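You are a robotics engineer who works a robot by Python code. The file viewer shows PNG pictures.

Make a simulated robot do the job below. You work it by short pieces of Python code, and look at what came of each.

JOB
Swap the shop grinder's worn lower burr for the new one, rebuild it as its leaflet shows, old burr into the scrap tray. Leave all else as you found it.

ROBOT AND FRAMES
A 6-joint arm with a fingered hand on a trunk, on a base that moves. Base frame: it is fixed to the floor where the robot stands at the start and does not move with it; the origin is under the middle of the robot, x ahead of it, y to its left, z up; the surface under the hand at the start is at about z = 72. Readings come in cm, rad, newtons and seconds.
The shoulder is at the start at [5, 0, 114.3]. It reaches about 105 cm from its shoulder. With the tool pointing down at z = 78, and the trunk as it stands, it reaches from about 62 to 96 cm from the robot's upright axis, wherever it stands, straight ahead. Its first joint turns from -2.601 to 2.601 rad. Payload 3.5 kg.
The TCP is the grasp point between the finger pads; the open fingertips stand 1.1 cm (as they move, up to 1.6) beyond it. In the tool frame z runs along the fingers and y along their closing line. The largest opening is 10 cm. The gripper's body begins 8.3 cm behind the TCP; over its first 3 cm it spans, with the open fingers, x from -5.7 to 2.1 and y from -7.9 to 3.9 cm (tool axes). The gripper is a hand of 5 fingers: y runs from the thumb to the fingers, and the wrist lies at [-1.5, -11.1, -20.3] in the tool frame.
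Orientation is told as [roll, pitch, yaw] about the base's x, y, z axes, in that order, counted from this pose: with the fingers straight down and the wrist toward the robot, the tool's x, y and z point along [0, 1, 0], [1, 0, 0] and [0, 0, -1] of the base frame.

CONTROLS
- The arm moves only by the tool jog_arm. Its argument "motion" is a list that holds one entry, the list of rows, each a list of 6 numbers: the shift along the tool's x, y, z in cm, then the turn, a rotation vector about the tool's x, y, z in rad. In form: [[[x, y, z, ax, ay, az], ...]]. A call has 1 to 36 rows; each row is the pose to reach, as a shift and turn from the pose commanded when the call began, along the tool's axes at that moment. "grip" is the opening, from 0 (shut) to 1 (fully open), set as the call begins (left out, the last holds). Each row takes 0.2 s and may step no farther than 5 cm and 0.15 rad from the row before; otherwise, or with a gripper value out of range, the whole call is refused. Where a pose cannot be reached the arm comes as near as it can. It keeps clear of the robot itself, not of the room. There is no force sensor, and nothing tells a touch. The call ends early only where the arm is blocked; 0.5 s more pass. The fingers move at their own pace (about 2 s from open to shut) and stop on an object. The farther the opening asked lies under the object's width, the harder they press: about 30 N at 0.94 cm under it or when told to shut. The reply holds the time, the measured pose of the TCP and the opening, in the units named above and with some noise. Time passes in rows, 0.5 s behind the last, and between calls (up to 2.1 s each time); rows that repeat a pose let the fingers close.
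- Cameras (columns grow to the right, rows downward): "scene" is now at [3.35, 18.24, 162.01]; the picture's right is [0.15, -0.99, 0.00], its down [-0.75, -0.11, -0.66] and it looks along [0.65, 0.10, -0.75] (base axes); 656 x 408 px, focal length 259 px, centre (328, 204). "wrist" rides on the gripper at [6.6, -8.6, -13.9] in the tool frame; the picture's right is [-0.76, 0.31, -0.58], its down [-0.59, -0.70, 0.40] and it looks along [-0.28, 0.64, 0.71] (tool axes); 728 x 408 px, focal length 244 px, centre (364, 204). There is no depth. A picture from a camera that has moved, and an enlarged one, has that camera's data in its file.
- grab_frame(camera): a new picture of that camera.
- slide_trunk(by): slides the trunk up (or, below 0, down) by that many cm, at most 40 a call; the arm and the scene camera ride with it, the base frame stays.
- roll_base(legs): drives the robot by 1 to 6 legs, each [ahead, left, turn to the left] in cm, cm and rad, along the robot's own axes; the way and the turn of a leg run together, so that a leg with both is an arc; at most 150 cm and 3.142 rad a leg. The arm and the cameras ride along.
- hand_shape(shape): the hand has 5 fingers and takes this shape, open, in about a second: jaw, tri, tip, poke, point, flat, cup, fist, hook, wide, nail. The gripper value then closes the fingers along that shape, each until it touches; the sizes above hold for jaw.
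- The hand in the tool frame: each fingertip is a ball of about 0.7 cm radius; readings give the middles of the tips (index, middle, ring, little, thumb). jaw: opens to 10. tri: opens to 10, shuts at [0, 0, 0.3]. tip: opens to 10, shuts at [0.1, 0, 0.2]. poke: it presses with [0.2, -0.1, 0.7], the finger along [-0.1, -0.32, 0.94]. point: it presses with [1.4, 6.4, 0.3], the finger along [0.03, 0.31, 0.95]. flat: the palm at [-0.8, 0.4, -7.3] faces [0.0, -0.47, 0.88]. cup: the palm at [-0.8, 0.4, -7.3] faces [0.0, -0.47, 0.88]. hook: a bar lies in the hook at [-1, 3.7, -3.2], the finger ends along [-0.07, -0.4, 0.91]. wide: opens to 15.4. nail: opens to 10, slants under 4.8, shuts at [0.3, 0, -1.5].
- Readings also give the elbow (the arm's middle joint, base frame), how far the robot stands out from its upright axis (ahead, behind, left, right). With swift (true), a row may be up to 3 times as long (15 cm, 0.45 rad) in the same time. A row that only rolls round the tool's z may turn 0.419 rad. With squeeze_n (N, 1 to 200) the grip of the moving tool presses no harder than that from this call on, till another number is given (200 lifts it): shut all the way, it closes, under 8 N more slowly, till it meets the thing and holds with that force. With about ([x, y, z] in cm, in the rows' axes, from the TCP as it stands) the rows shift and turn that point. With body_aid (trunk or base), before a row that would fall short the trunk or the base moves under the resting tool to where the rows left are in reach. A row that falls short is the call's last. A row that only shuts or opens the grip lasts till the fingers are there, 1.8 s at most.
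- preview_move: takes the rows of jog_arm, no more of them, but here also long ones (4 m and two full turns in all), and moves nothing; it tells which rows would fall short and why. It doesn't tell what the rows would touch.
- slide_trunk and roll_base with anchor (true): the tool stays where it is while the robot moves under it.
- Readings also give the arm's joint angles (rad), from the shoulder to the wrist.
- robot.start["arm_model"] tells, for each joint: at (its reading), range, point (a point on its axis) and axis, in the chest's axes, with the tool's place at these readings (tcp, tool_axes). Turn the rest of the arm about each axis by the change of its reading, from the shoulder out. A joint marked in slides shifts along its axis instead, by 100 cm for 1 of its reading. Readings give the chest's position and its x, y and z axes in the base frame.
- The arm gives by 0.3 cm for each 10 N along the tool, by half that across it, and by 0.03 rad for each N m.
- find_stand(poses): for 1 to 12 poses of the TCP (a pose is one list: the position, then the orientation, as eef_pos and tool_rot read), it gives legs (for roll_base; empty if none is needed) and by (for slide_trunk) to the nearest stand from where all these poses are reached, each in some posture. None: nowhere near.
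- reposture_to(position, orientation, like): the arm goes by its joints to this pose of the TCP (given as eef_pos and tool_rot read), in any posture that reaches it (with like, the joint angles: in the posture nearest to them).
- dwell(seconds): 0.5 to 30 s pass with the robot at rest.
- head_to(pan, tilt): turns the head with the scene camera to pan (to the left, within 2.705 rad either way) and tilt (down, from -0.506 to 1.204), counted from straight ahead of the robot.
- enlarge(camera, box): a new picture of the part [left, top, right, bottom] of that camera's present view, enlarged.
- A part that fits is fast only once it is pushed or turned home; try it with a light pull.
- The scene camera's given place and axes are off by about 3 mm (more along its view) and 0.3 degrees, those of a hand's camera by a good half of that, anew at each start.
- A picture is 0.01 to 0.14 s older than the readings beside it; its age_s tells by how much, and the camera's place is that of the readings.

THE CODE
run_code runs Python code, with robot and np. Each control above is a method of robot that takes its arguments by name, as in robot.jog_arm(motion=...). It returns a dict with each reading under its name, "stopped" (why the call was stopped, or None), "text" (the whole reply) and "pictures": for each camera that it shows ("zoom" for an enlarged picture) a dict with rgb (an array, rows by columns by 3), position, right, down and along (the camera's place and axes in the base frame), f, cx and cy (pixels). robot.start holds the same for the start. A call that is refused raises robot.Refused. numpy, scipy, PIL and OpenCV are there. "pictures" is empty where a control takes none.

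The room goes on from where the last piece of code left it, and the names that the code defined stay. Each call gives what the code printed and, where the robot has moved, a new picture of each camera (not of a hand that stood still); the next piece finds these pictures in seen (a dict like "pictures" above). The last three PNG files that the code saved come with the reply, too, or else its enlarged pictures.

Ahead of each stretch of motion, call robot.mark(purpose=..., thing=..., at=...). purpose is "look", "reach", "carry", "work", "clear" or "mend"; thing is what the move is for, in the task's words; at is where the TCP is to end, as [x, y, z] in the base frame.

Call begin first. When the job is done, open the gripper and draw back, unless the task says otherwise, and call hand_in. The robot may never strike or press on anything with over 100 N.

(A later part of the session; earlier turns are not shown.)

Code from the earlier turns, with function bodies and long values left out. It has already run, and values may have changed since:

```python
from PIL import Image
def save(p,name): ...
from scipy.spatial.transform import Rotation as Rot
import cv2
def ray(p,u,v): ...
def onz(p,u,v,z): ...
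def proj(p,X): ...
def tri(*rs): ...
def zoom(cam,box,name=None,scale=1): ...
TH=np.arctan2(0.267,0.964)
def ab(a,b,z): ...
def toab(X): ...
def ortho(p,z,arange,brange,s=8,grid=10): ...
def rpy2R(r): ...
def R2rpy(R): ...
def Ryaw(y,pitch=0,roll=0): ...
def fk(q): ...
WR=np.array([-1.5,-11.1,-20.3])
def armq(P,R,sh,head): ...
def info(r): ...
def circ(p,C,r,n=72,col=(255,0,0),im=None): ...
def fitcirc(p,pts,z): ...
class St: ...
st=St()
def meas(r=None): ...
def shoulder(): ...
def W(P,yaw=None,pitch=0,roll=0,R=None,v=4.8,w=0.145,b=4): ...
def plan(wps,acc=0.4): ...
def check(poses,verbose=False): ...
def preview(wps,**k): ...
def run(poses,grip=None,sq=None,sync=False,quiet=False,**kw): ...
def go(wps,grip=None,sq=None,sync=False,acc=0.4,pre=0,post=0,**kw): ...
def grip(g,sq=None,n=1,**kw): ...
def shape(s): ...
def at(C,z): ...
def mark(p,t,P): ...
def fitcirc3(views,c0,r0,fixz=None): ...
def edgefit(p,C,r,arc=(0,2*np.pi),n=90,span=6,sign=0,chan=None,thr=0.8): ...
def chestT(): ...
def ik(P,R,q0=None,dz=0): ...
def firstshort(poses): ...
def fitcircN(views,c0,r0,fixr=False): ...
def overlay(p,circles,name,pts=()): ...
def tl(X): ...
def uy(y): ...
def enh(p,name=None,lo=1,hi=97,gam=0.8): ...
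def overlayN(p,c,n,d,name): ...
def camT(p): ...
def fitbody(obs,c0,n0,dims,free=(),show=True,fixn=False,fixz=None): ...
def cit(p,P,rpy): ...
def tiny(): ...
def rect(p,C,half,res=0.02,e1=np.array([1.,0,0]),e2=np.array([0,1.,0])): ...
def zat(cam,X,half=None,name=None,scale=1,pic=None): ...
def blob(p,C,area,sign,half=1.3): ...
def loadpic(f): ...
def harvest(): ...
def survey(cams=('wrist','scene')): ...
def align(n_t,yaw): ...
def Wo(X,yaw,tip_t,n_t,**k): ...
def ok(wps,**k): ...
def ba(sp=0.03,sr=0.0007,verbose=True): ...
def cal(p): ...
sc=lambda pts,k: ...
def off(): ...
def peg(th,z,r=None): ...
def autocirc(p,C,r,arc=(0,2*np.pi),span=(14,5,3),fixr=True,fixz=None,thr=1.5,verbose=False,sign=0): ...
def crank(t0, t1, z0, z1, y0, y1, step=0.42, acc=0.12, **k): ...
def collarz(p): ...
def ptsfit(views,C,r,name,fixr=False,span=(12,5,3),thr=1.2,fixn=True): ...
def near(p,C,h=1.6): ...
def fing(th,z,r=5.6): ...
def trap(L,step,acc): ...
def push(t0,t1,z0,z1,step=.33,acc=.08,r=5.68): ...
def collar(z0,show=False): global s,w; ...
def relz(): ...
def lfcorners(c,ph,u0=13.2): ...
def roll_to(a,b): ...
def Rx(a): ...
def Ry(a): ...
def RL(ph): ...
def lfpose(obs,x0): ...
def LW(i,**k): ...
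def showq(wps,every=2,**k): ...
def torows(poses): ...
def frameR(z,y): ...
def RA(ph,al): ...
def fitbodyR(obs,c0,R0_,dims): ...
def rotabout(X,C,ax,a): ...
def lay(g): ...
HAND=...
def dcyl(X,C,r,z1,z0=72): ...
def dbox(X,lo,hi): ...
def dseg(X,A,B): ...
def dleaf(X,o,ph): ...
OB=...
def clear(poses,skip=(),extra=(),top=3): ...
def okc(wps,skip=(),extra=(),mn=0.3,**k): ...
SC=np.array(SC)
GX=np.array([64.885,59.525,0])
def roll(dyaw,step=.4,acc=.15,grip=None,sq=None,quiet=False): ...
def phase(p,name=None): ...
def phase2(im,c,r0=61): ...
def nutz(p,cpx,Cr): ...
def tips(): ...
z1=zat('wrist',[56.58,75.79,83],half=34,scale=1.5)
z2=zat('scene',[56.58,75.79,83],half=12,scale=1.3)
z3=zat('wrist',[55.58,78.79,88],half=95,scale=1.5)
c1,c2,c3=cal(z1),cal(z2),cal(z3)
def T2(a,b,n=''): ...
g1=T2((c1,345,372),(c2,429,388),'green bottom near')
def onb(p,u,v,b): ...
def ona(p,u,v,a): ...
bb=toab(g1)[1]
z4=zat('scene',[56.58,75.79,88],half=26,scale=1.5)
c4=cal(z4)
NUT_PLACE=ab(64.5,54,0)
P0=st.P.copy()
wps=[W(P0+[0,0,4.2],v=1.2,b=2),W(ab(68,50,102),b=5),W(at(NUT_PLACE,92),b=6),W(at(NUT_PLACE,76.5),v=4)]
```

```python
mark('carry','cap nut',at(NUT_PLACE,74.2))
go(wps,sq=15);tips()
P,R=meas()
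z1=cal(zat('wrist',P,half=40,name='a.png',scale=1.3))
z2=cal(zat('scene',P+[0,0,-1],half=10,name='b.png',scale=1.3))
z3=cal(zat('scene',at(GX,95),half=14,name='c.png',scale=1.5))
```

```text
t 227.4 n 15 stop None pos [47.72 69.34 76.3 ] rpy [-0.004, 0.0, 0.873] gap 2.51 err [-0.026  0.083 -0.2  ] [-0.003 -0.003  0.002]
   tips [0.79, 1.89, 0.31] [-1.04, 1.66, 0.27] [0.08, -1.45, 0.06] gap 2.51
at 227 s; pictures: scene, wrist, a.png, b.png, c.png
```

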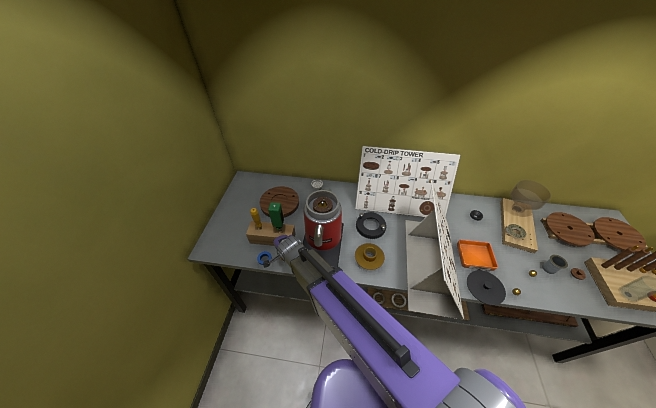

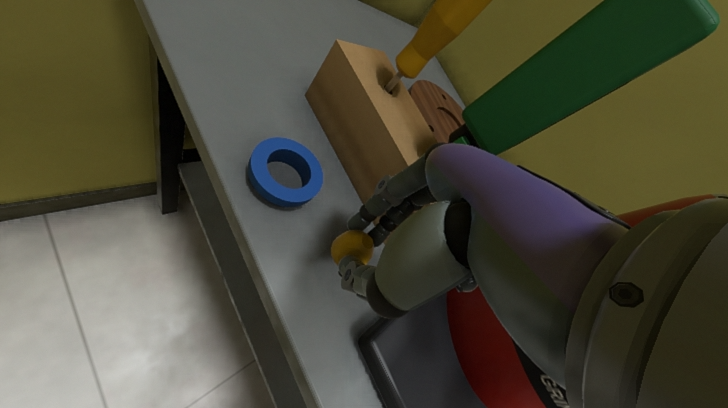

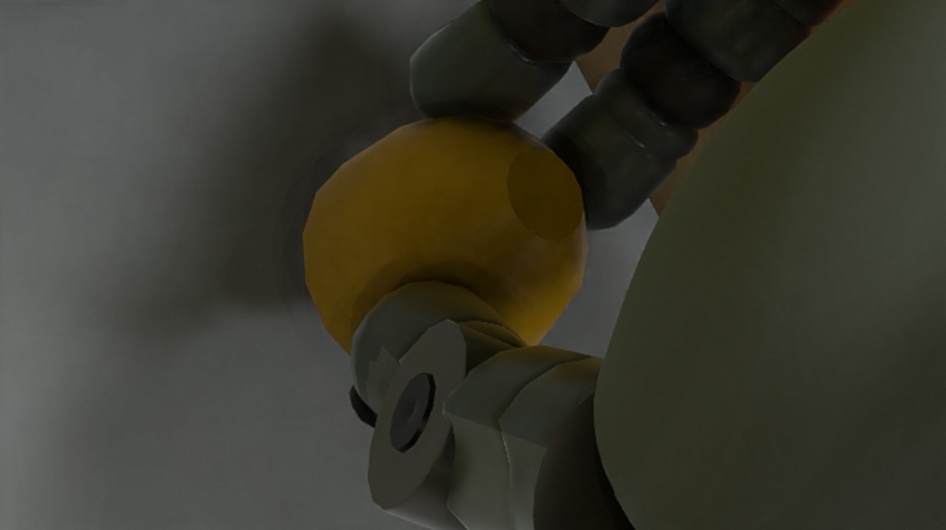

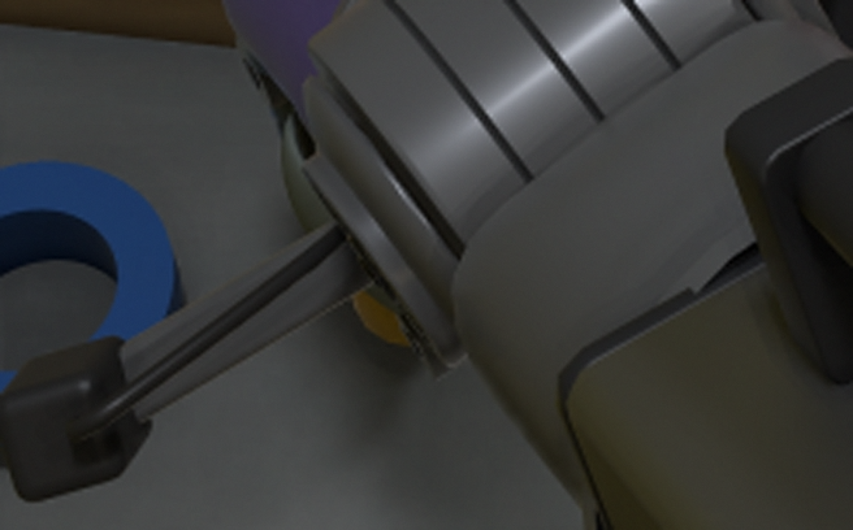

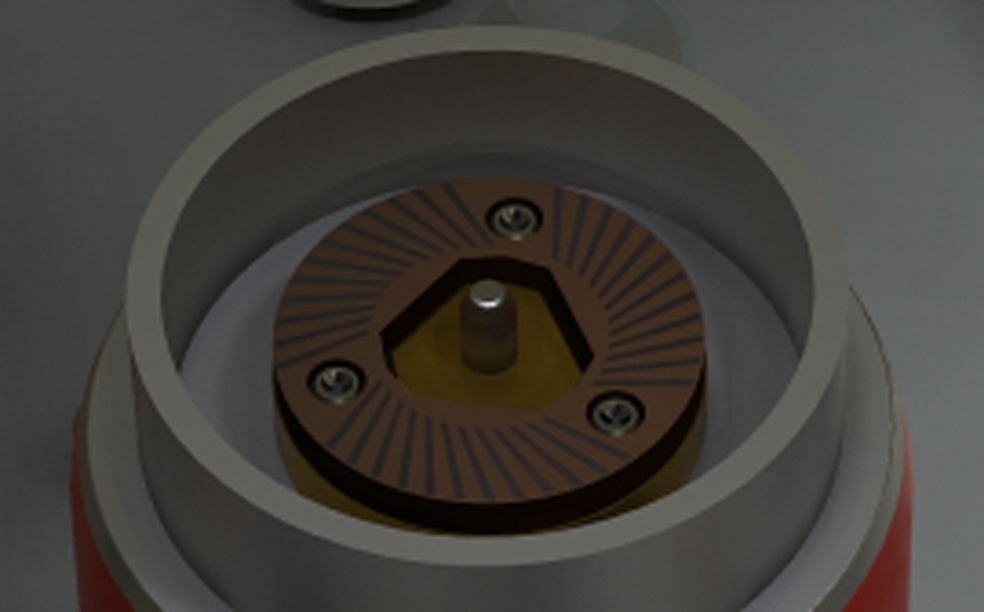

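```python
from scipy.optimize import least_squares
pts=np.array([(421,119),(343,163),(316,193),(303,233),(305,283),(329,336),(349,353)],float)
top=onz(z1,546,193,P[2]+1.05);print('top',top,R.T@(top-P))
def res(x):
    o=[]
    for u,v in pts[1:]:
        X=onz(z1,u,v,x[2]);o.append(np.linalg.norm(X[:2]-x[:2])-1.45)
    return o
s=least_squares(res,[*P[:2],P[2]-1.3]);print(s.x,s.fun,R.T@(s.x-P))
for zz in (74.6,74.8,75,75.2):
    s=least_squares(lambda y:[np.linalg.norm(onz(z1,u,v,zz)[:2]-y[:2])-y[2] for u,v in pts[1:]],[*P[:2],1.4]);print(zz,s.x,np.round(s.fun,2),R.T@(np.r_[s.x[:2],zz]-P))
print([np.round(onz(z1,u,v,top[2])-top,2) for u,v in [(508,180),(535,150),(583,205),(558,239)]])
print(proj(z3,[at(GX,z) for z in (94,94.2,95.4,95.6)]))
tiny()
```

```text
top [48.031 69.581 77.35 ] [-0.087  0.385 -1.05 ]
[48.807 69.761 73.441] [ 0.006 -0.005 -0.009  0.005  0.022 -0.019] [-0.551  1.021  2.861]
74.6 [48.004 69.562  1.347] [ 0.01 -0.   -0.01  0.    0.02 -0.02] [-0.068  0.352  1.7  ]
74.8 [47.866 69.527  1.33 ] [ 0.01 -0.   -0.01  0.    0.02 -0.02] [0.015 0.237 1.5  ]
75 [47.728 69.493  1.313] [ 0.01 -0.   -0.01  0.    0.02 -0.02] [0.097 0.122 1.3  ]
75.2 [47.59  69.458  1.295] [ 0.01 -0.   -0.01  0.    0.02 -0.02] [0.18  0.007 1.099]
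[array([-0.45,  0.18,  0.  ]), array([0.  , 0.47, 0.  ]), array([ 0.45, -0.18,  0.  ]), array([-0.  , -0.49,  0.  ])]
[[486.393 359.212]
 [486.232 351.662]
 [485.255 305.874]
 [485.091 298.16 ]]
at 227 s; pictures: t.png
```

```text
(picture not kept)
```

```python
tp=T2((c3,614,209),(c4,461,187),'plus')
def boxpts(C,ha,hb,z0,z1_,psi,rr=0.5,n=8):
    e1=uy(psi);e2=uy(psi+np.pi/2);o=[]
    for sa,sb,t0 in ((1,1,0),(-1,1,1),(-1,-1,2),(1,-1,3)):
        for t in np.linspace(t0*np.pi/2,(t0+1)*np.pi/2,n):
            for ph in np.linspace(0,np.pi/2,4):
                d=(e1*np.cos(t)+e2*np.sin(t))*rr*np.cos(ph)
                c=np.array([C[0],C[1],0])+e1*sa*(ha-rr)+e2*sb*(hb-rr)+d
                o.append(c+[0,0,z1_-rr+rr*np.sin(ph)]);o.append(c+[0,0,z0+rr-rr*np.sin(ph)])
    return np.array(o)
def gmask(p):
    h=cv2.cvtColor(p['rgb'],cv2.COLOR_RGB2HSV)
    return ((h[...,0]>45)&(h[...,0]<90)&(h[...,1]>70)).astype(np.uint8)
def hullpts(m,open_=25):
    m=cv2.morphologyEx(m,cv2.MORPH_OPEN,np.ones((3,3),np.uint8))
    cs,_=cv2.findContours(m,cv2.RETR_EXTERNAL,cv2.CHAIN_APPROX_NONE);c=max(cs,key=cv2.contourArea)
    return c[:,0,:].astype(float)+.5
def sd(h,pts): return np.array([cv2.pointPolygonTest(h,(float(u),float(v)),True) for u,v in pts])
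K3=hullpts(gmask(c3))[::8];K4=hullpts(gmask(c4))[::6]
def res(x):
    B=boxpts(x[:2],x[2],x[3],x[4],x[5],x[6],x[7]);o=[]
    for p,K in ((c3,K3),(c4,K4)):
        h=cv2.convexHull(proj(p,B).astype(np.float32));o+=list(sd(h,K))
    return o
s=least_squares(res,[56.6,75.7,2.2,2,84.2,94.6,TH,.5],loss='cauchy',f_scale=1.5,diff_step=None,x_scale=1,jac='3-point',max_nfev=60,method='trf',**{}) if False else None
def lsq(f,x0,h=2e-3,**k):
    def J(x):
        f0=np.array(f(x));return np.array([(np.array(f(x+h*e))-f0)/h for e in np.eye(len(x))]).T
    return least_squares(f,np.array(x0,float),jac=J,**k)
s=lsq(res,[56.6,75.7,2.2,2,84.2,94.6,TH,.5],loss='cauchy',f_scale=1.5,max_nfev=60)
print(s.x,toab(np.r_[s.x[:2],0]),np.median(abs(s.fun)));DRV=s.x.copy()
B=boxpts(s.x[:2],*s.x[2:])
ims=[]
for p in (c3,c4):
    im=p['rgb'].copy();cv2.polylines(im,[cv2.convexHull(proj(p,B).astype(np.float32)).astype(np.int32)],True,(255,0,0),1);ims.append(im[:612,300:760])
Image.fromarray(np.hstack(ims)).save('a.png')
```

```text
plus [56.58 75.64 94.67] ab [74.72 57.79 94.67] [0.01 0.01]
[56.594 75.651  2.054  2.031 83.771 94.644  0.306  0.548] [74.733 57.8    0.   ] 0.6746822084175665
at 227 s; pictures: a.png
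```

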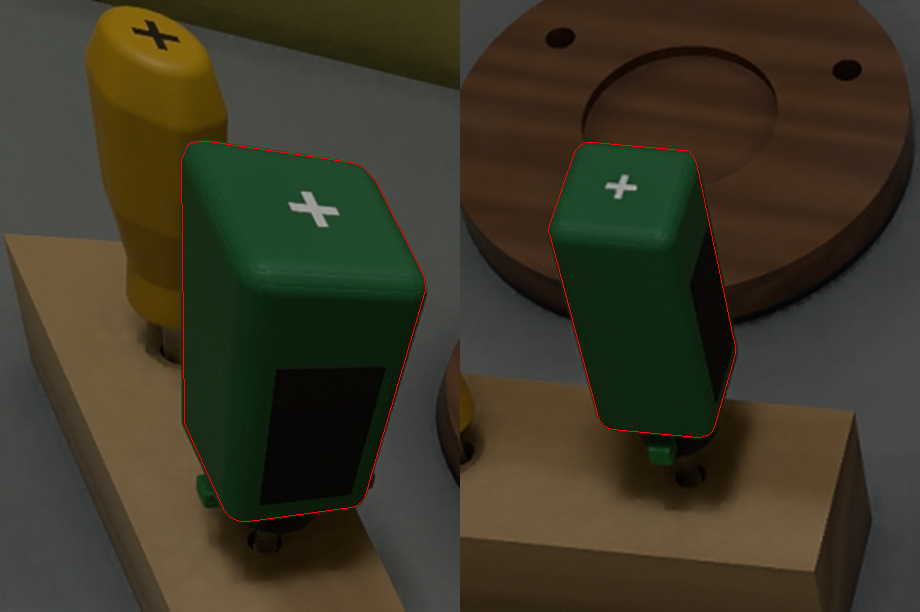

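```python
go(W(at(NUT_PLACE,74.05),v=1.5),post=1);tips()
NUTG=dict(P=st.P.copy(),R=st.R.copy(),meas=meas()[0])
YD=0.30;DC=np.array([56.59,75.65,0.]);O=np.array([-0.03,0.08,-0.18])
DG=at(DC,91.8)-O
P0=st.P.copy()
wps=[W(P0+[0,0,4],v=2.5,b=2),W(ab(64,56,100.5),yaw=0.45,b=4),W(at(DG,99.5),yaw=YD,b=3),W(DG,yaw=YD,v=2.5)]
ps=plan(wps);print(len(ps));clear(ps[:-4],skip=('table',));print(ok(wps));print(HAND)
for P,R in ps: print(np.round(toab(P),1),end=' ')
z1=cal(zat('wrist',meas()[0],half=40,name='a.png',scale=1.0))
```

```text
t 228.2 n 4 stop None pos [47.77 69.32 73.99] rpy [-0.004, 0.0, 0.873] gap 2.51 err [ 0.024  0.063 -0.06 ] [-0.003 -0.003  0.002]
   tips [0.79, 1.89, 0.31] [-1.04, 1.66, 0.27] [0.08, -1.45, 0.06] gap 2.51
13
clear: [(('little', 'block'), 1.8, 1), (('tips', 'green'), 3.8, 9), (('knuck', 'green'), 3.8, 4)]
True
[('cam', (6.6, -8.6, -13.9), 2.3), ('brk', (3, -9, -16.5), 1.5), ('wrist', (-1.5, -11.1, -20.3), 5), ('flange', (-1.5, -7, -14.8), 3.8), ('palm', (-1.5, -1.5, -9.5), 3.6), ('thMCP', (-0.3, -4.3, -5.3), 1.5), ('knuck', (0.3, 3, -8.5), 1.6), ('little', (-4.5, 1, -6), 1.5), ('tips', (0, 0, -0.5), 1.6)]
[64.5 54.  75. ] [64.5 54.  77.3] [64.5 54.2 80.1] [64.4 54.6 84.4] [64.3 55.  89.1] [64.1 55.4 93.8] [64.4 55.9 98.5] [ 68.3  56.7 100.1] [72.7 57.4 99.6] [74.6 57.7 97.7] [74.7 57.7 95.3] [74.7 57.7 92.9] [74.7 57.7 92. ]
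at 228 s; pictures: scene, wrist, a.png
```

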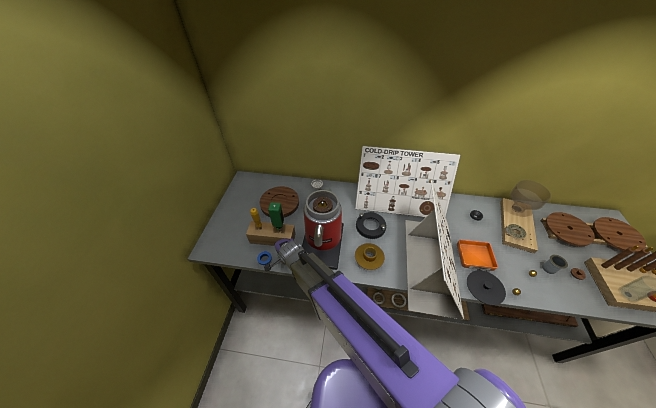

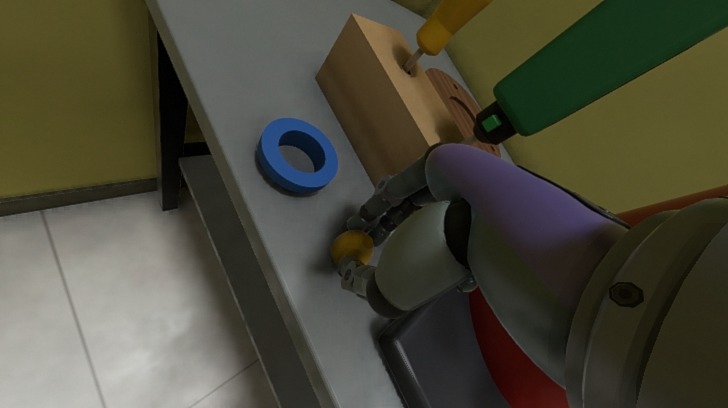

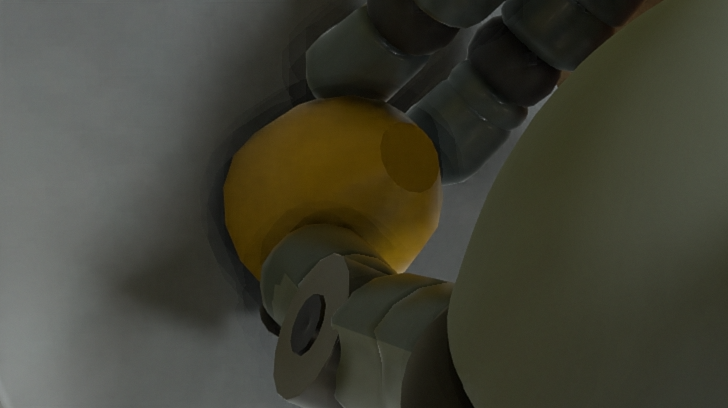

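```python
z1=zat('wrist',ab(72.5,57.6,83.2),half=34,scale=1.3);enh(z1,'a.png');SL0=cal(z1)
z2=zat('wrist',ab(72.5,57.6,88),half=100,scale=1.3);enh(z2,'b.png')
```

```text
at 228 s; pictures: a.png, b.png
```

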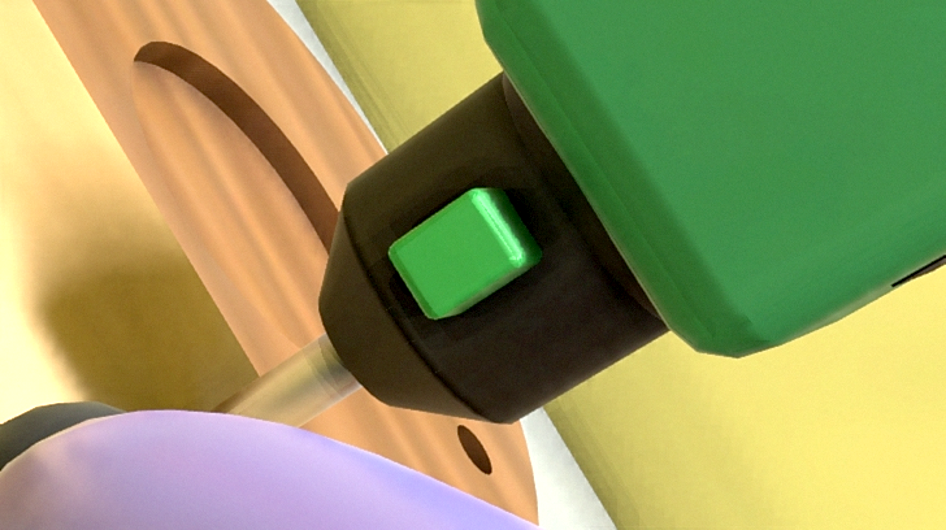

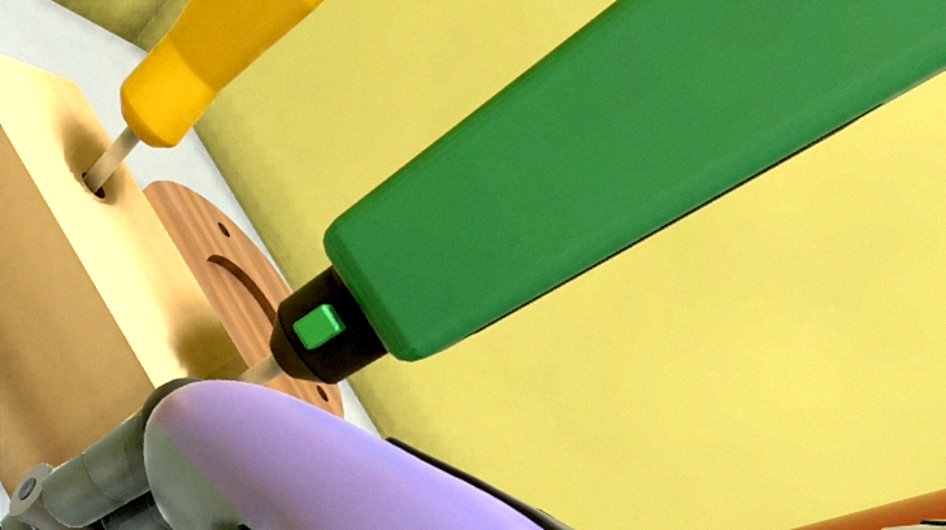

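```python
mark('reach','cordless screwdriver',DG)
go(wps,grip=0.6,pre=1);tips()
z1=cal(zat('wrist',at(DC,90),half=100,name='a.png',scale=1.3))
z2=cal(zat('scene',at(DC,90),half=30,name='b.png',scale=1.3))
```

```text
t 232.7 n 14 stop None pos [56.6  75.8  91.94] rpy [-0.002, 0.0, 0.305] gap 6.12 err [-0.02  0.23 -0.04] [-0.002 -0.001  0.005]
   tips [0.79, 3.74, 0.4] [-0.89, 3.64, 0.42] [0.03, -3.81, 0.32] gap 6.12
at 233 s; pictures: scene, wrist, a.png, b.png
```

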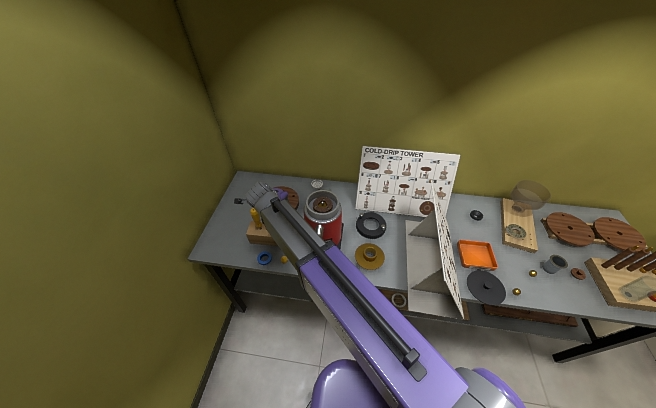

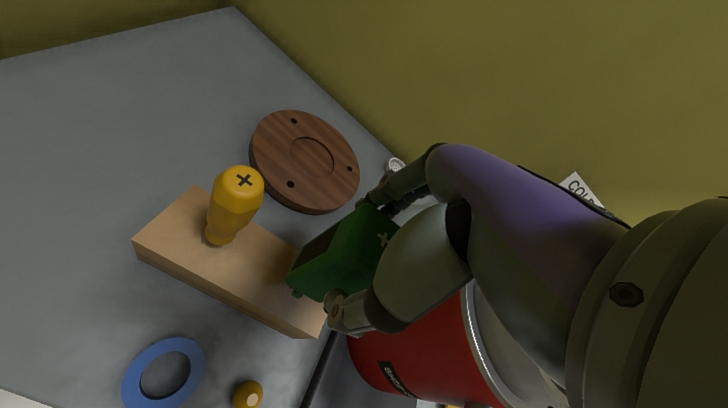

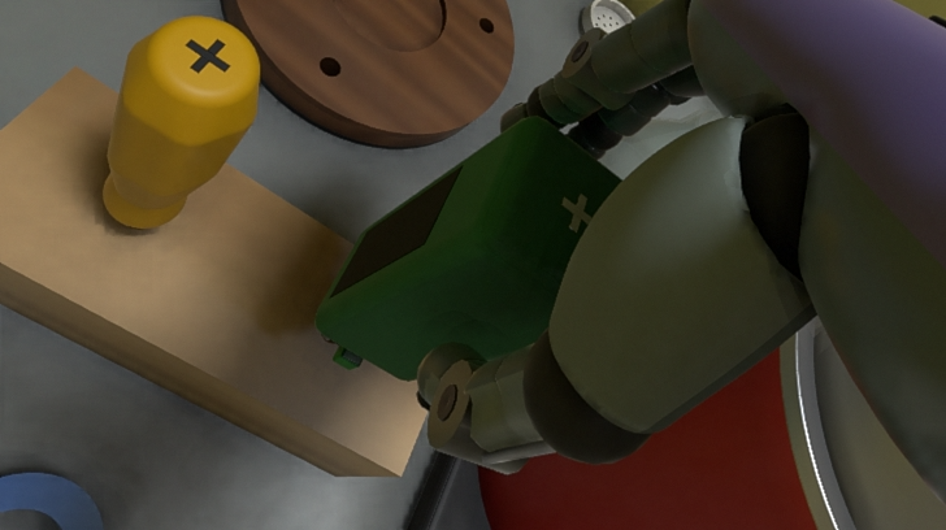

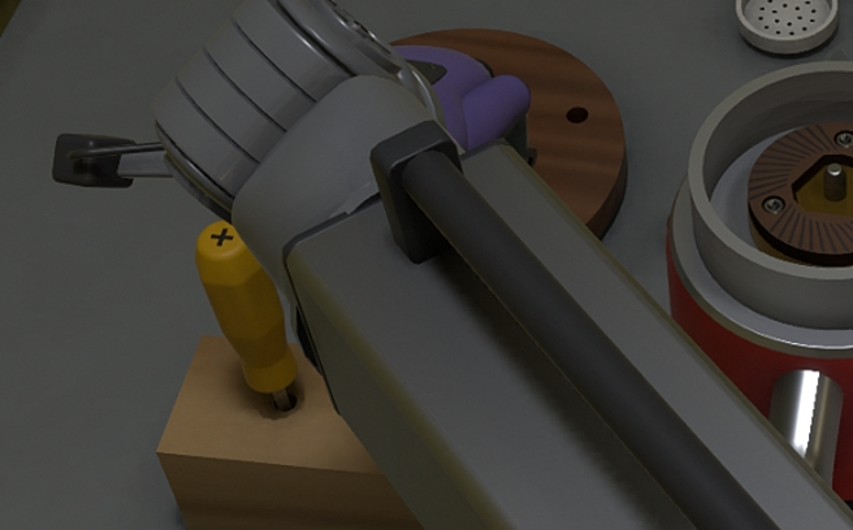

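```python
im=enh(z1)['rgb'].copy()
B=boxpts(DRV[:2],*DRV[2:]);cv2.polylines(im,[cv2.convexHull(proj(z1,B).astype(np.float32)).astype(np.int32)],True,(255,0,0),1)
for z in (94.66,79,77,75,73):
    u,v=proj(z1,at(DC,z));cv2.circle(im,(int(u),int(v)),3,(255,255,0),1)
Image.fromarray(im).save('a.png')
X=onz(z1,577,212,94.66);P,R=meas();print(X,R.T@(X-P),st.last['fingertips'])
```

```text
[56.58  75.592 94.66 ] [-0.198 -0.081 -2.72 ] [[0.79, 3.74, 0.4], [-0.89, 3.64, 0.42], [-2.31, -1.59, -4.14], [-3.32, -1.62, -4.87], [0.03, -3.81, 0.32]]
at 233 s; pictures: a.png
```

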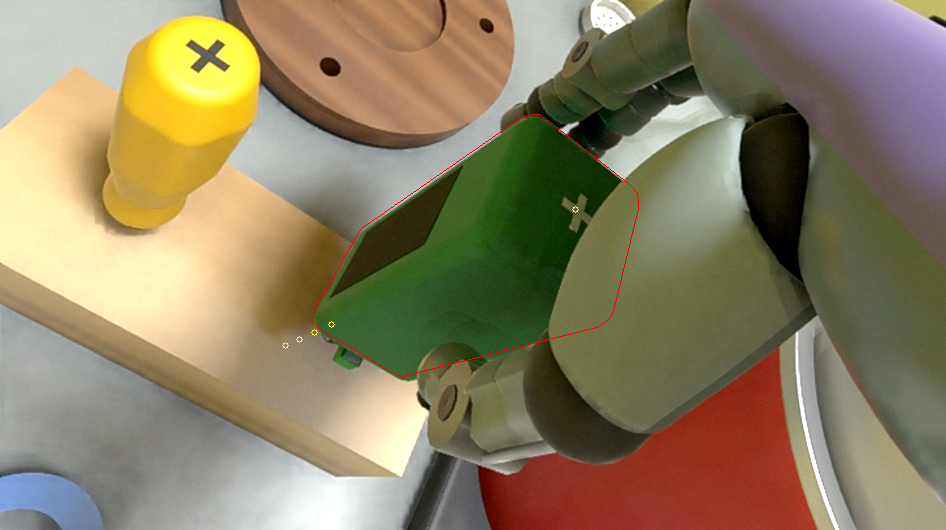

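```python
TL=0.15
def RD(yaw): return Ryaw(yaw)@Rot.from_rotvec([0,-TL,0]).as_matrix()
print(RD(YD).T@[0,0,-1])
P,R=meas();o=P-st.P
T=at([56.58,75.60],91.7)-o+RD(YD)[:,0]*0.06
mark('reach','cordless screwdriver',T)
go(W(T,R=RD(YD)))
grip(0,30,n=4);tips();print(st.last['fingertips'])
z1=cal(zat('wrist',at(DC,90),half=100,name='a.png',scale=1.3))
im=enh(z1)['rgb'].copy()
B=boxpts(DRV[:2],*DRV[2:]);cv2.polylines(im,[cv2.convexHull(proj(z1,B).astype(np.float32)).astype(np.int32)],True,(255,0,0),1)
for z in (94.66,79,77,75,73):
    u,v=proj(z1,at(DC,z));cv2.circle(im,(int(u),int(v)),3,(255,255,0),1)
Image.fromarray(im).save('a.png')
```

```text
[0.149 0.    0.989]
t 233.9 n 4 stop None pos [56.46 75.5  91.6 ] rpy [-0.15, -0.001, 0.296] gap 6.12 err [-0.122  0.073 -0.131] [ 0.    -0.001 -0.004]
t 236.8 n 4 stop None pos [56.43 75.48 91.6 ] rpy [-0.15, -0.001, 0.298] gap 3.09 err [-0.152  0.053 -0.131] [ 0.    -0.001 -0.002]
   tips [0.75, 2.23, 0.46] [-0.95, 2.31, 0.34] [0.07, -2.81, 0.38] gap 3.09
[[0.75, 2.23, 0.46], [-0.95, 2.31, 0.34], [-2.38, -2.07, -5.35], [-3.14, -1.72, -6.2], [0.07, -2.81, 0.38]]
at 237 s; pictures: scene, wrist, a.png
```

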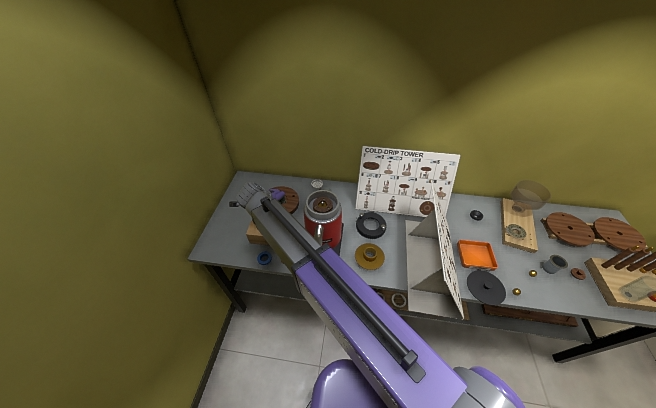

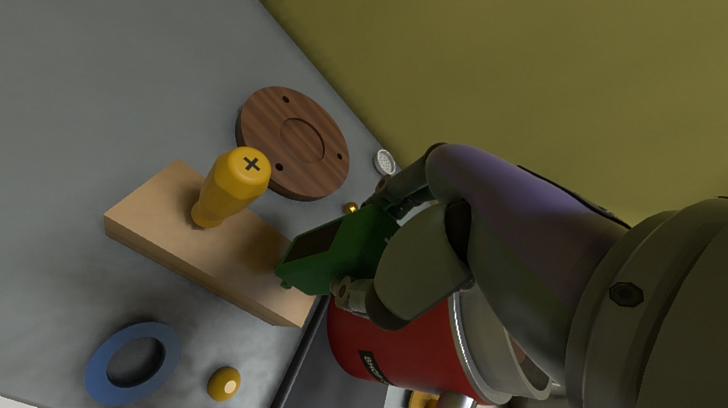

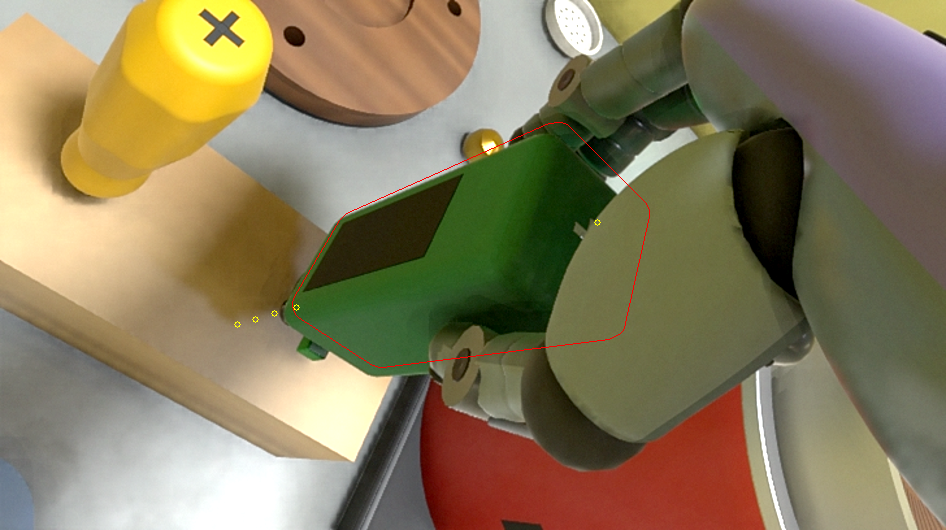

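```python
def segd(a0,a1,b0,b1):
    t=np.linspace(0,1,120)[:,None];A=a0+(a1-a0)*t;B=b0+(b1-b0)*t
    D=np.linalg.norm(A[:,None]-B[None],axis=2);i,j=np.unravel_index(D.argmin(),D.shape);return round(float(D.min()),1),round(j/119,2)
camp=np.array(robot.grab_frame(camera='scene')['pictures']['scene']['position']);sh=shoulder();print(camp,sh)
print('ref nut',segd(camp,at(GX,95),sh,at(GX,96.2)+Ryaw(.87)@WR),'edge',segd(camp,at(GX,95)+6*uy(.6-np.pi/2),sh,at(GX,96.2)+Ryaw(.87)@WR))
for y in (0.3,0.6,0.9,1.2,1.5):
    print(y,[segd(camp,at(s,94.5),sh,at(s,112)+RD(y)@WR) for s in SC],np.round(ik(at(SC[0],113),RD(y)),2))
print(robot.start['arm_model'])
tiny()
```

```text
[  6.94  31.53 168.32] [ 13.453  14.357 120.647]
ref nut (7.7, np.float64(0.88)) edge (3.6, np.float64(0.87))
0.3 [(3.9, np.float64(0.69)), (4.0, np.float64(0.7)), (3.4, np.float64(0.69))] [-0.53  1.77  0.    0.15 -0.42 -1.26  0.47]
0.6 [(6.0, np.float64(0.7)), (6.1, np.float64(0.71)), (5.4, np.float64(0.71))] [-0.48  1.78  0.    0.13 -0.23 -1.16  0.12]
0.9 [(8.3, np.float64(0.7)), (8.4, np.float64(0.71)), (7.7, np.float64(0.71))] [-0.42  1.78  0.    0.13  0.01 -1.12 -0.26]
1.2 [(10.5, np.float64(0.69)), (10.6, np.float64(0.69)), (10.0, np.float64(0.7))] [-0.37  1.78  0.    0.14  0.24 -1.16 -0.64]
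1.5 [(12.3, np.float64(0.66)), (12.4, np.float64(0.66)), (11.9, np.float64(0.67))] [-0.32  1.77  0.    0.16  0.43 -1.27 -0.98]
{'at': [0.20228, 2.13279, 0.0, 0.24696, 0.12147, -1.49732, -0.17139], 'range': [[-2.56563, 2.56563], [0.66323, 2.40855], [0.0, 0.0], [0.0, 0.33161], [-2.86234, 2.86234], [-2.00713, 2.00713], [-3.00197, 3.00197]], 'point': [[4.91, -0.04, -12.96], [4.9, -0.04, 0.04], [34.72, -6.17, 19.24], [56.84, -10.72, 33.48], [56.84, -10.72, 33.48], [65.12, -12.42, 38.82], [69.04, -12.42, 33.63]], 'axis': [[0.0009, 0.0004, -1.0], [-0.201, -0.9796, -0.0006], [0.0, 0.0, 0.0], [0.8285, -0.1703, 0.5335], [0.8285, -0.1703, 0.5335], [-0.1361, -0.9853, -0.1031], [0.6026, 0.0002, -0.7981]], 'slides': [False, False, False, True, False, False, False], 'tcp': [76.26, -10.91, 18.53], 'tool_axes': [[0.0, 1.0, 0.0003], [1.0, 0.0, 0.001], [0.001, 0.0003, -1.0]]}
at 237 s; pictures: t.png
```

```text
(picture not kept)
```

```python
DG0=dict(P=st.P.copy(),R=st.R.copy())
YS=1.2;P0=st.P.copy()
T=at(SC[2],116.3)
wps=[W(P0+[0,0,9],v=2.5,b=3),W(P0+[1,-2,25.5],R=RD(0.75),b=6),W(T,R=RD(YS),v=4)]
print(ok(wps))
for P,R in plan(wps): print(np.round(toab(P),1),end=' ')
mark('carry','cordless screwdriver',T)
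go(wps);tips()
z1=cal(zat('wrist',at(SC[2],97),half=50,name='a.png',scale=1.3))
z2=cal(zat('scene',at(SC[2],102),half=40,name='b.png',scale=1.3))
```

```text
True
[74.7 57.6 92.6] [74.7 57.6 94.9] [74.7 57.6 97.2] [74.7 57.5 99.6] [ 74.7  57.4 102.1] [ 74.8  56.9 105.9] [ 74.9  56.3 110.4] [ 75.1  55.2 114.5] [ 75.5  52.7 116.6] [ 76.   49.1 116.8] [ 76.6  45.5 116.5] [ 76.9  43.2 116.4] [ 77.   42.5 116.3] t 240.0 n 13 stop None pos [ 62.8   61.5  116.23] rpy [-0.15, -0.002, 1.2] gap 3.03 err [-0.103  0.009 -0.07 ] [ 0.002 -0.001 -0.   ]
   tips [0.75, 2.23, 0.46] [-0.95, 2.31, 0.34] [0.07, -2.81, 0.38] gap 3.03
at 240 s; pictures: scene, wrist, a.png, b.png
```

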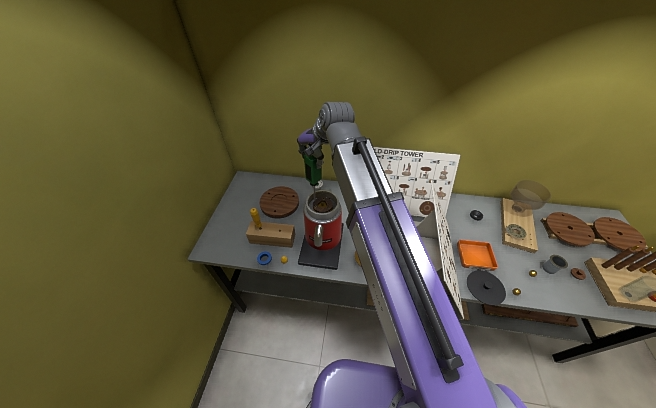

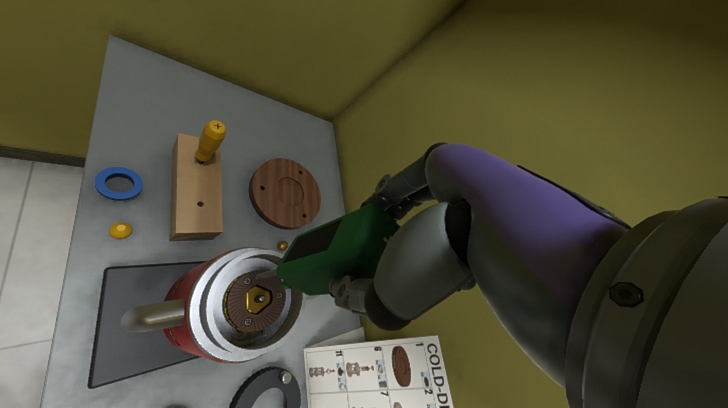

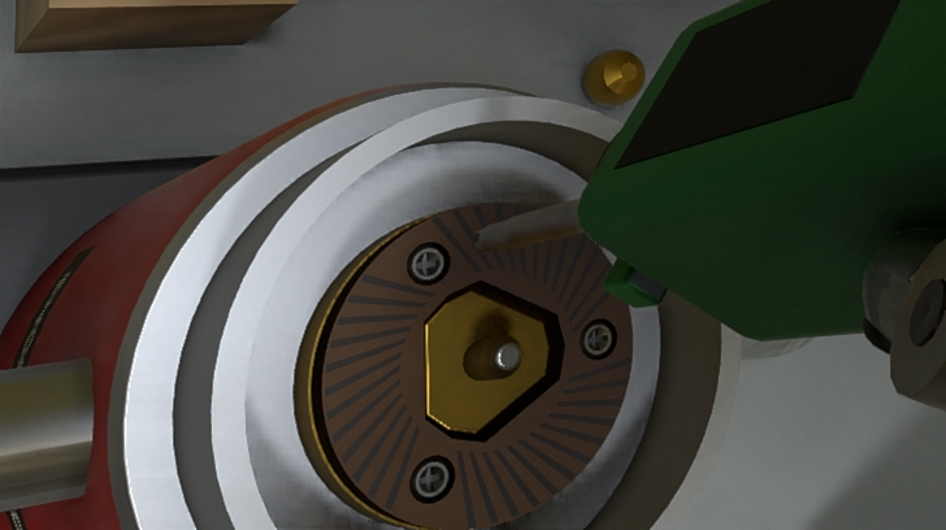

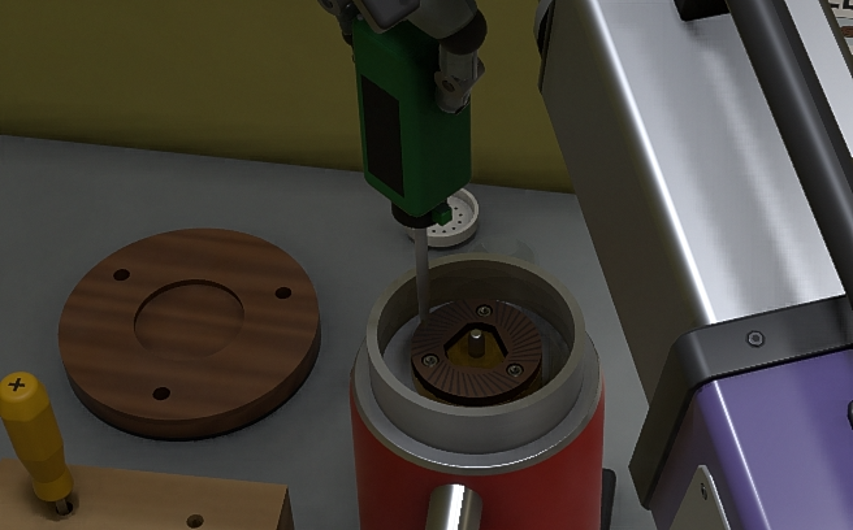

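```python
w1=cal(zat('wrist',at(SC[2],96.5),half=34,scale=1.5));enh(w1,'a.png')
s1=cal(zat('scene',at(SC[2],96.5),half=11,scale=1.5));enh(s1,'b.png',hi=99)
w2=cal(zat('wrist',at(SC[2],112),half=75,scale=1));s2=cal(zat('scene',at(SC[2],111),half=34,scale=1.3));enh(s2,'c.png',hi=99)
```

```text
at 240 s; pictures: a.png, b.png, c.png
```

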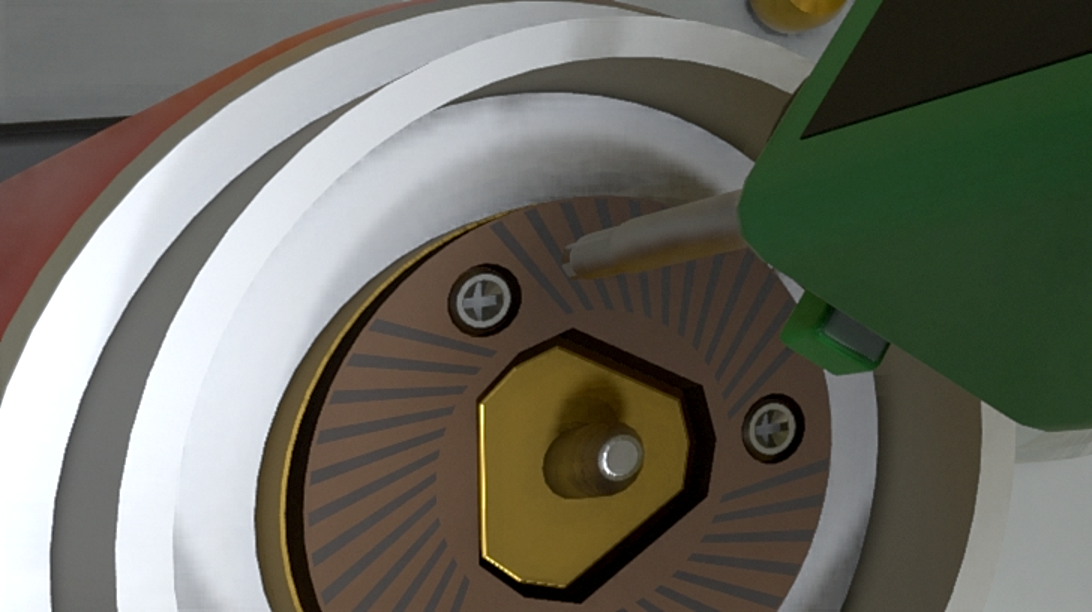

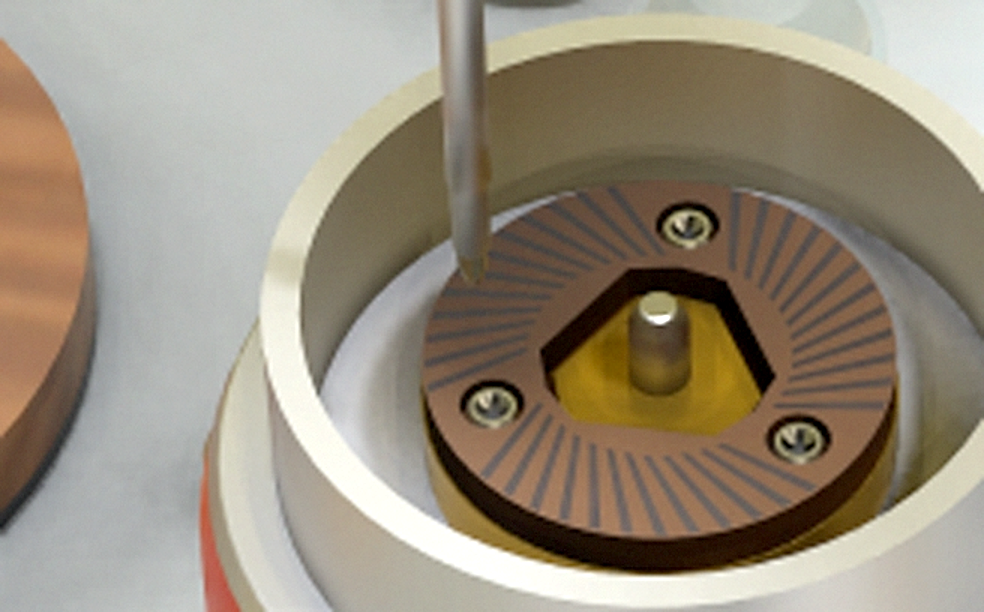

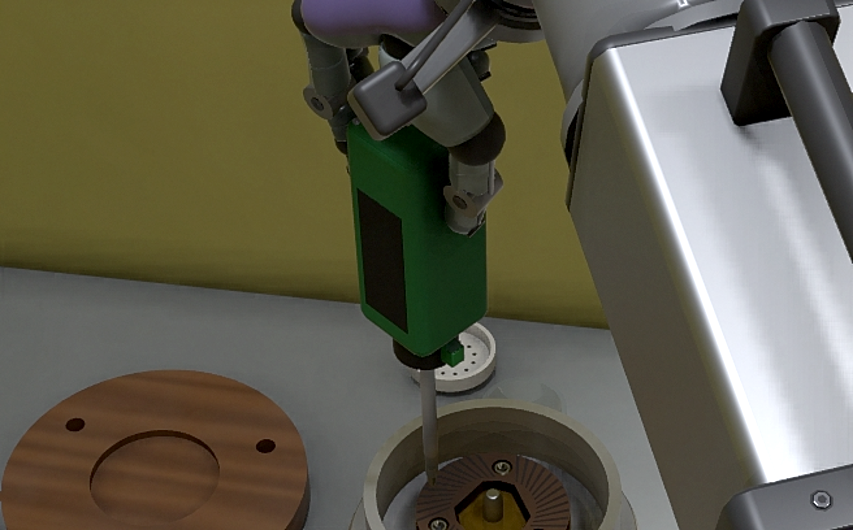

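```python
tp=T2((w1,570,259),(s1,473,279),'tip')
a2=T2((w1,484.5,299.5),(s1,492,403),'ring2');a0=T2((w1,773,429),(s1,687,225),'ring0');h2=T2((w1,483,301),(s1,492,406),'head2');sh_=T2((w1,621,457),(s1,658,307),'shaft top')
pc=T2((w1,803,138),(s2,408,333),'pad corner')
P,R=meas();print(P,R.T@(tp-P),R.T@(pc-P))
# body pose in 3D from both silhouettes + tip
def bodypts(x):
    Rm=Rot.from_rotvec([x[3],x[4],0]).as_matrix()
    B=boxpts([0,0],2.04,2.04,83.77-94.65,0,x[5],0.55);return B@Rm.T+x[:3],Rm
Kw=hullpts(gmask(w2))[::4];Ks=hullpts(gmask(s2))[::3]
def res(x):
    B,Rm=bodypts(x);o=[]
    for p,K in ((w2,Kw),(s2,Ks)):
        h=cv2.convexHull(proj(p,B).astype(np.float32));o+=list(sd(h,K))
    d=Rm.T@(tp-x[:3]);o+=[d[0]*30,d[1]*30]*8
    return o
s=lsq(res,[P[0]-.1,P[1]-.3,P[2]+3,0,0,1.2],loss='cauchy',f_scale=1.,max_nfev=60);print(s.x,np.median(abs(s.fun)));B,Rm=bodypts(s.x);print('len',Rm.T@(tp-s.x[:3]),'axis',Rm[:,2])
ims=[]
for p in (w2,s2):
    im=enh(p)['rgb'].copy();cv2.polylines(im,[cv2.convexHull(proj(p,B).astype(np.float32)).astype(np.int32)],True,(255,0,0),1);ims.append(im[:408,150:650])
Image.fromarray(np.hstack(ims)).save('a.png')
```

```text
tip [62.85 61.72 97.45] ab [77.04 42.71 97.45] [0.09 0.09]
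ring2 [62.74 61.43 94.79] ab [76.86 42.46 94.79] [0.08 0.08]
ring0 [67.46 60.25 94.71] ab [81.09 40.06 94.71] [0.07 0.07]
head2 [62.74 61.43 94.72] ab [76.86 42.45 94.72] [0.07 0.07]
shaft top [64.78 59.5  95.83] ab [78.31 40.05 95.83] [0.07 0.07]
pad corner [ 60.12  60.98 110.02] ab [ 74.22  42.72 110.02] [0.07 0.07]
[ 62.8   61.5  116.23] [ 2.841  0.185 18.568] [ 3.208 -1.469  5.792]
[ 60.33   62.045 119.103  -0.058  -0.236   1.131] 7.726376811308642
len [ -2.605   0.945 -21.628] axis [-0.233  0.058  0.971]
at 240 s; pictures: a.png
```

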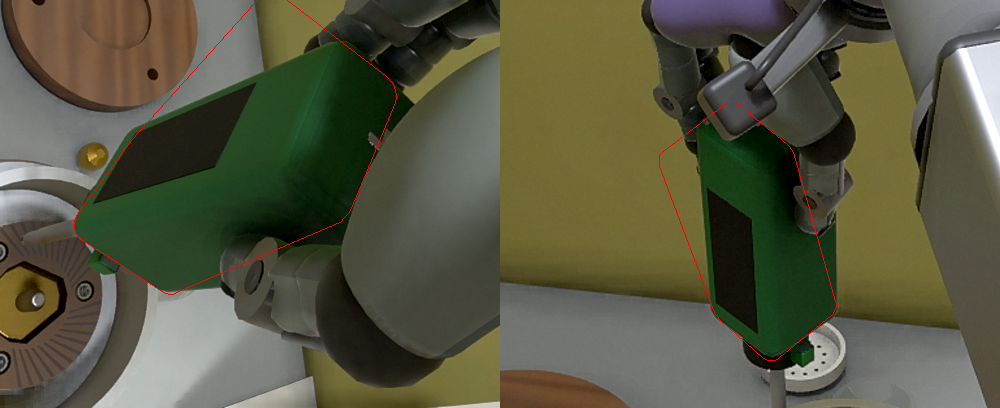

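```python
def dmodel(L,zp):
    # driver frame: origin top centre, e1 = toward red end, e2 = left (pad side seen), z up
    return dict(bf=(-1.3,2.05,-9.45),bb=(1.3,2.05,-9.45),tb=(1.3,2.05,zp),tf=(-1.3,2.05,zp),plus=(0,0,0),tip=(0,0,-L))
obs=[(w2,'bf',(244,202)),(w2,'bb',(281,133)),(w2,'tb',(405,84)),(w2,'tf',(368,168)),(w2,'plus',(528,141)),(s2,'bf',(408,333)),(s2,'bb',(365,300)),(s2,'tb',(358,190)),(s2,'tf',(402,218)),(w1,'tip',(570,259)),(s1,'tip',(473,279)),(w1,'bf',(803,138))]
def dpose(x): return Rot.from_rotvec([x[3],x[4],0]).as_matrix()@Rot.from_rotvec([0,0,x[5]]).as_matrix()
def res(x):
    M=dmodel(x[6],x[7]);Rm=dpose(x);o=[]
    for p,k,uv in obs:
        X=x[:3]+Rm@M[k];dist=np.linalg.norm(X-p['position']);o+=list((proj(p,X)-uv)*dist/p['f'])
    return o
s=least_squares(res,[P[0]-.1,P[1]-.3,P[2]+3,0,0,1.2,21.8,-4]);print(s.x,np.round(s.fun,2));Rm=dpose(s.x)
print('axis',Rm[:,2],'top in tool',R.T@(s.x[:3]-P),'down in tool',R.T@-Rm[:,2]);tiny()
```

```text
[ 62.27   61.366 119.436   0.018  -0.028   1.233  22.079  -3.053] [ 0.01  0.12  0.14  0.03  0.02 -0.06 -0.06  0.02  0.14  0.1  -0.05  0.05 -0.05  0.14 -0.15 -0.06 -0.08  0.06  0.04  0.05 -0.11  0.02  0.01  0.08]
axis [-0.028 -0.018  0.999] top in tool [-0.039 -0.311 -3.238] down in tool [0.13  0.025 0.991]
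at 240 s; pictures: t.png
```

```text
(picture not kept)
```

```python
P,R=meas();NT=R.T@-Rm[:,2];TIPT=R.T@(tp-P)
def RV(yaw):
    """hand orientation that holds the driver upright"""
    R0=RD(yaw);d=R0@NT;ax=np.cross(d,[0,0,-1.]);return Rot.from_rotvec(ax/np.linalg.norm(ax)*np.arcsin(np.linalg.norm(ax))).as_matrix()@R0
def tipc(): return st.P+st.R@TIPT
def WT(X,yaw=None,**k):
    R=st.R if yaw is None else RV(yaw);return W(np.array(X)-R@TIPT,R=R,**k)
OT=tp-tipc();print('seen minus commanded',OT)
X=a2+[0,0,0.35]-OT
mark('reach','burr screw',WT(X,YS)['P'])
go(WT(X,YS,v=1.5));tips()
def look(X,hw=34,hs=11,up=2):
    w=cal(zat('wrist',X,half=hw,scale=1.5));s=cal(zat('scene',X,half=hs,scale=1.5))
    return w,s
def crop(p,X,h=110,k=3):
    u,v=proj(p,X);u0,v0=int(u-h*1.0),int(v-h*1.0)
    M=np.float32([[k,0,-u0*k+(k-1)/2],[0,k,-v0*k+(k-1)/2]]);q=dict(p)
    q['rgb']=cv2.warpAffine(p['rgb'],M,(2*h*k,2*h*k),flags=cv2.INTER_CUBIC);q['f']=p['f']*k;q['cx']=(p['cx']-u0)*k;q['cy']=(p['cy']-v0)*k
    q['raw']=p.get('raw');return q
def pair(X,name='a.png',h=100,k=3,marks=()):
    w,s=look(X);w,s=crop(w,X,h,k),crop(s,X,h,k);ims=[]
    for p in (w,s):
        im=enh(p,hi=99.5)['rgb'].copy()
        for M in marks:
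            u,v=proj(p,M);cv2.circle(im,(int(u),int(v)),3,(255,0,0),1)
        ims.append(im)
    Image.fromarray(np.hstack(ims)).save(name)
    # right half columns are offset by the width of the left one
    s=dict(s);s['cx']+=ims[0].shape[1];return w,s
w,s=pair(a2+[0,0,.3])
```

```text
seen minus commanded [-0.09   0.044 -0.07 ]
t 241.0 n 3 stop None pos [ 63.12  61.58 113.89] rpy [-0.139, 0.025, 1.199] gap 3.03 err [-0.179  0.069 -0.097] [-0.003 -0.008 -0.001]
   tips [0.75, 2.23, 0.46] [-0.95, 2.31, 0.34] [0.07, -2.81, 0.38] gap 3.03
at 241 s; pictures: scene, wrist, a.png
```

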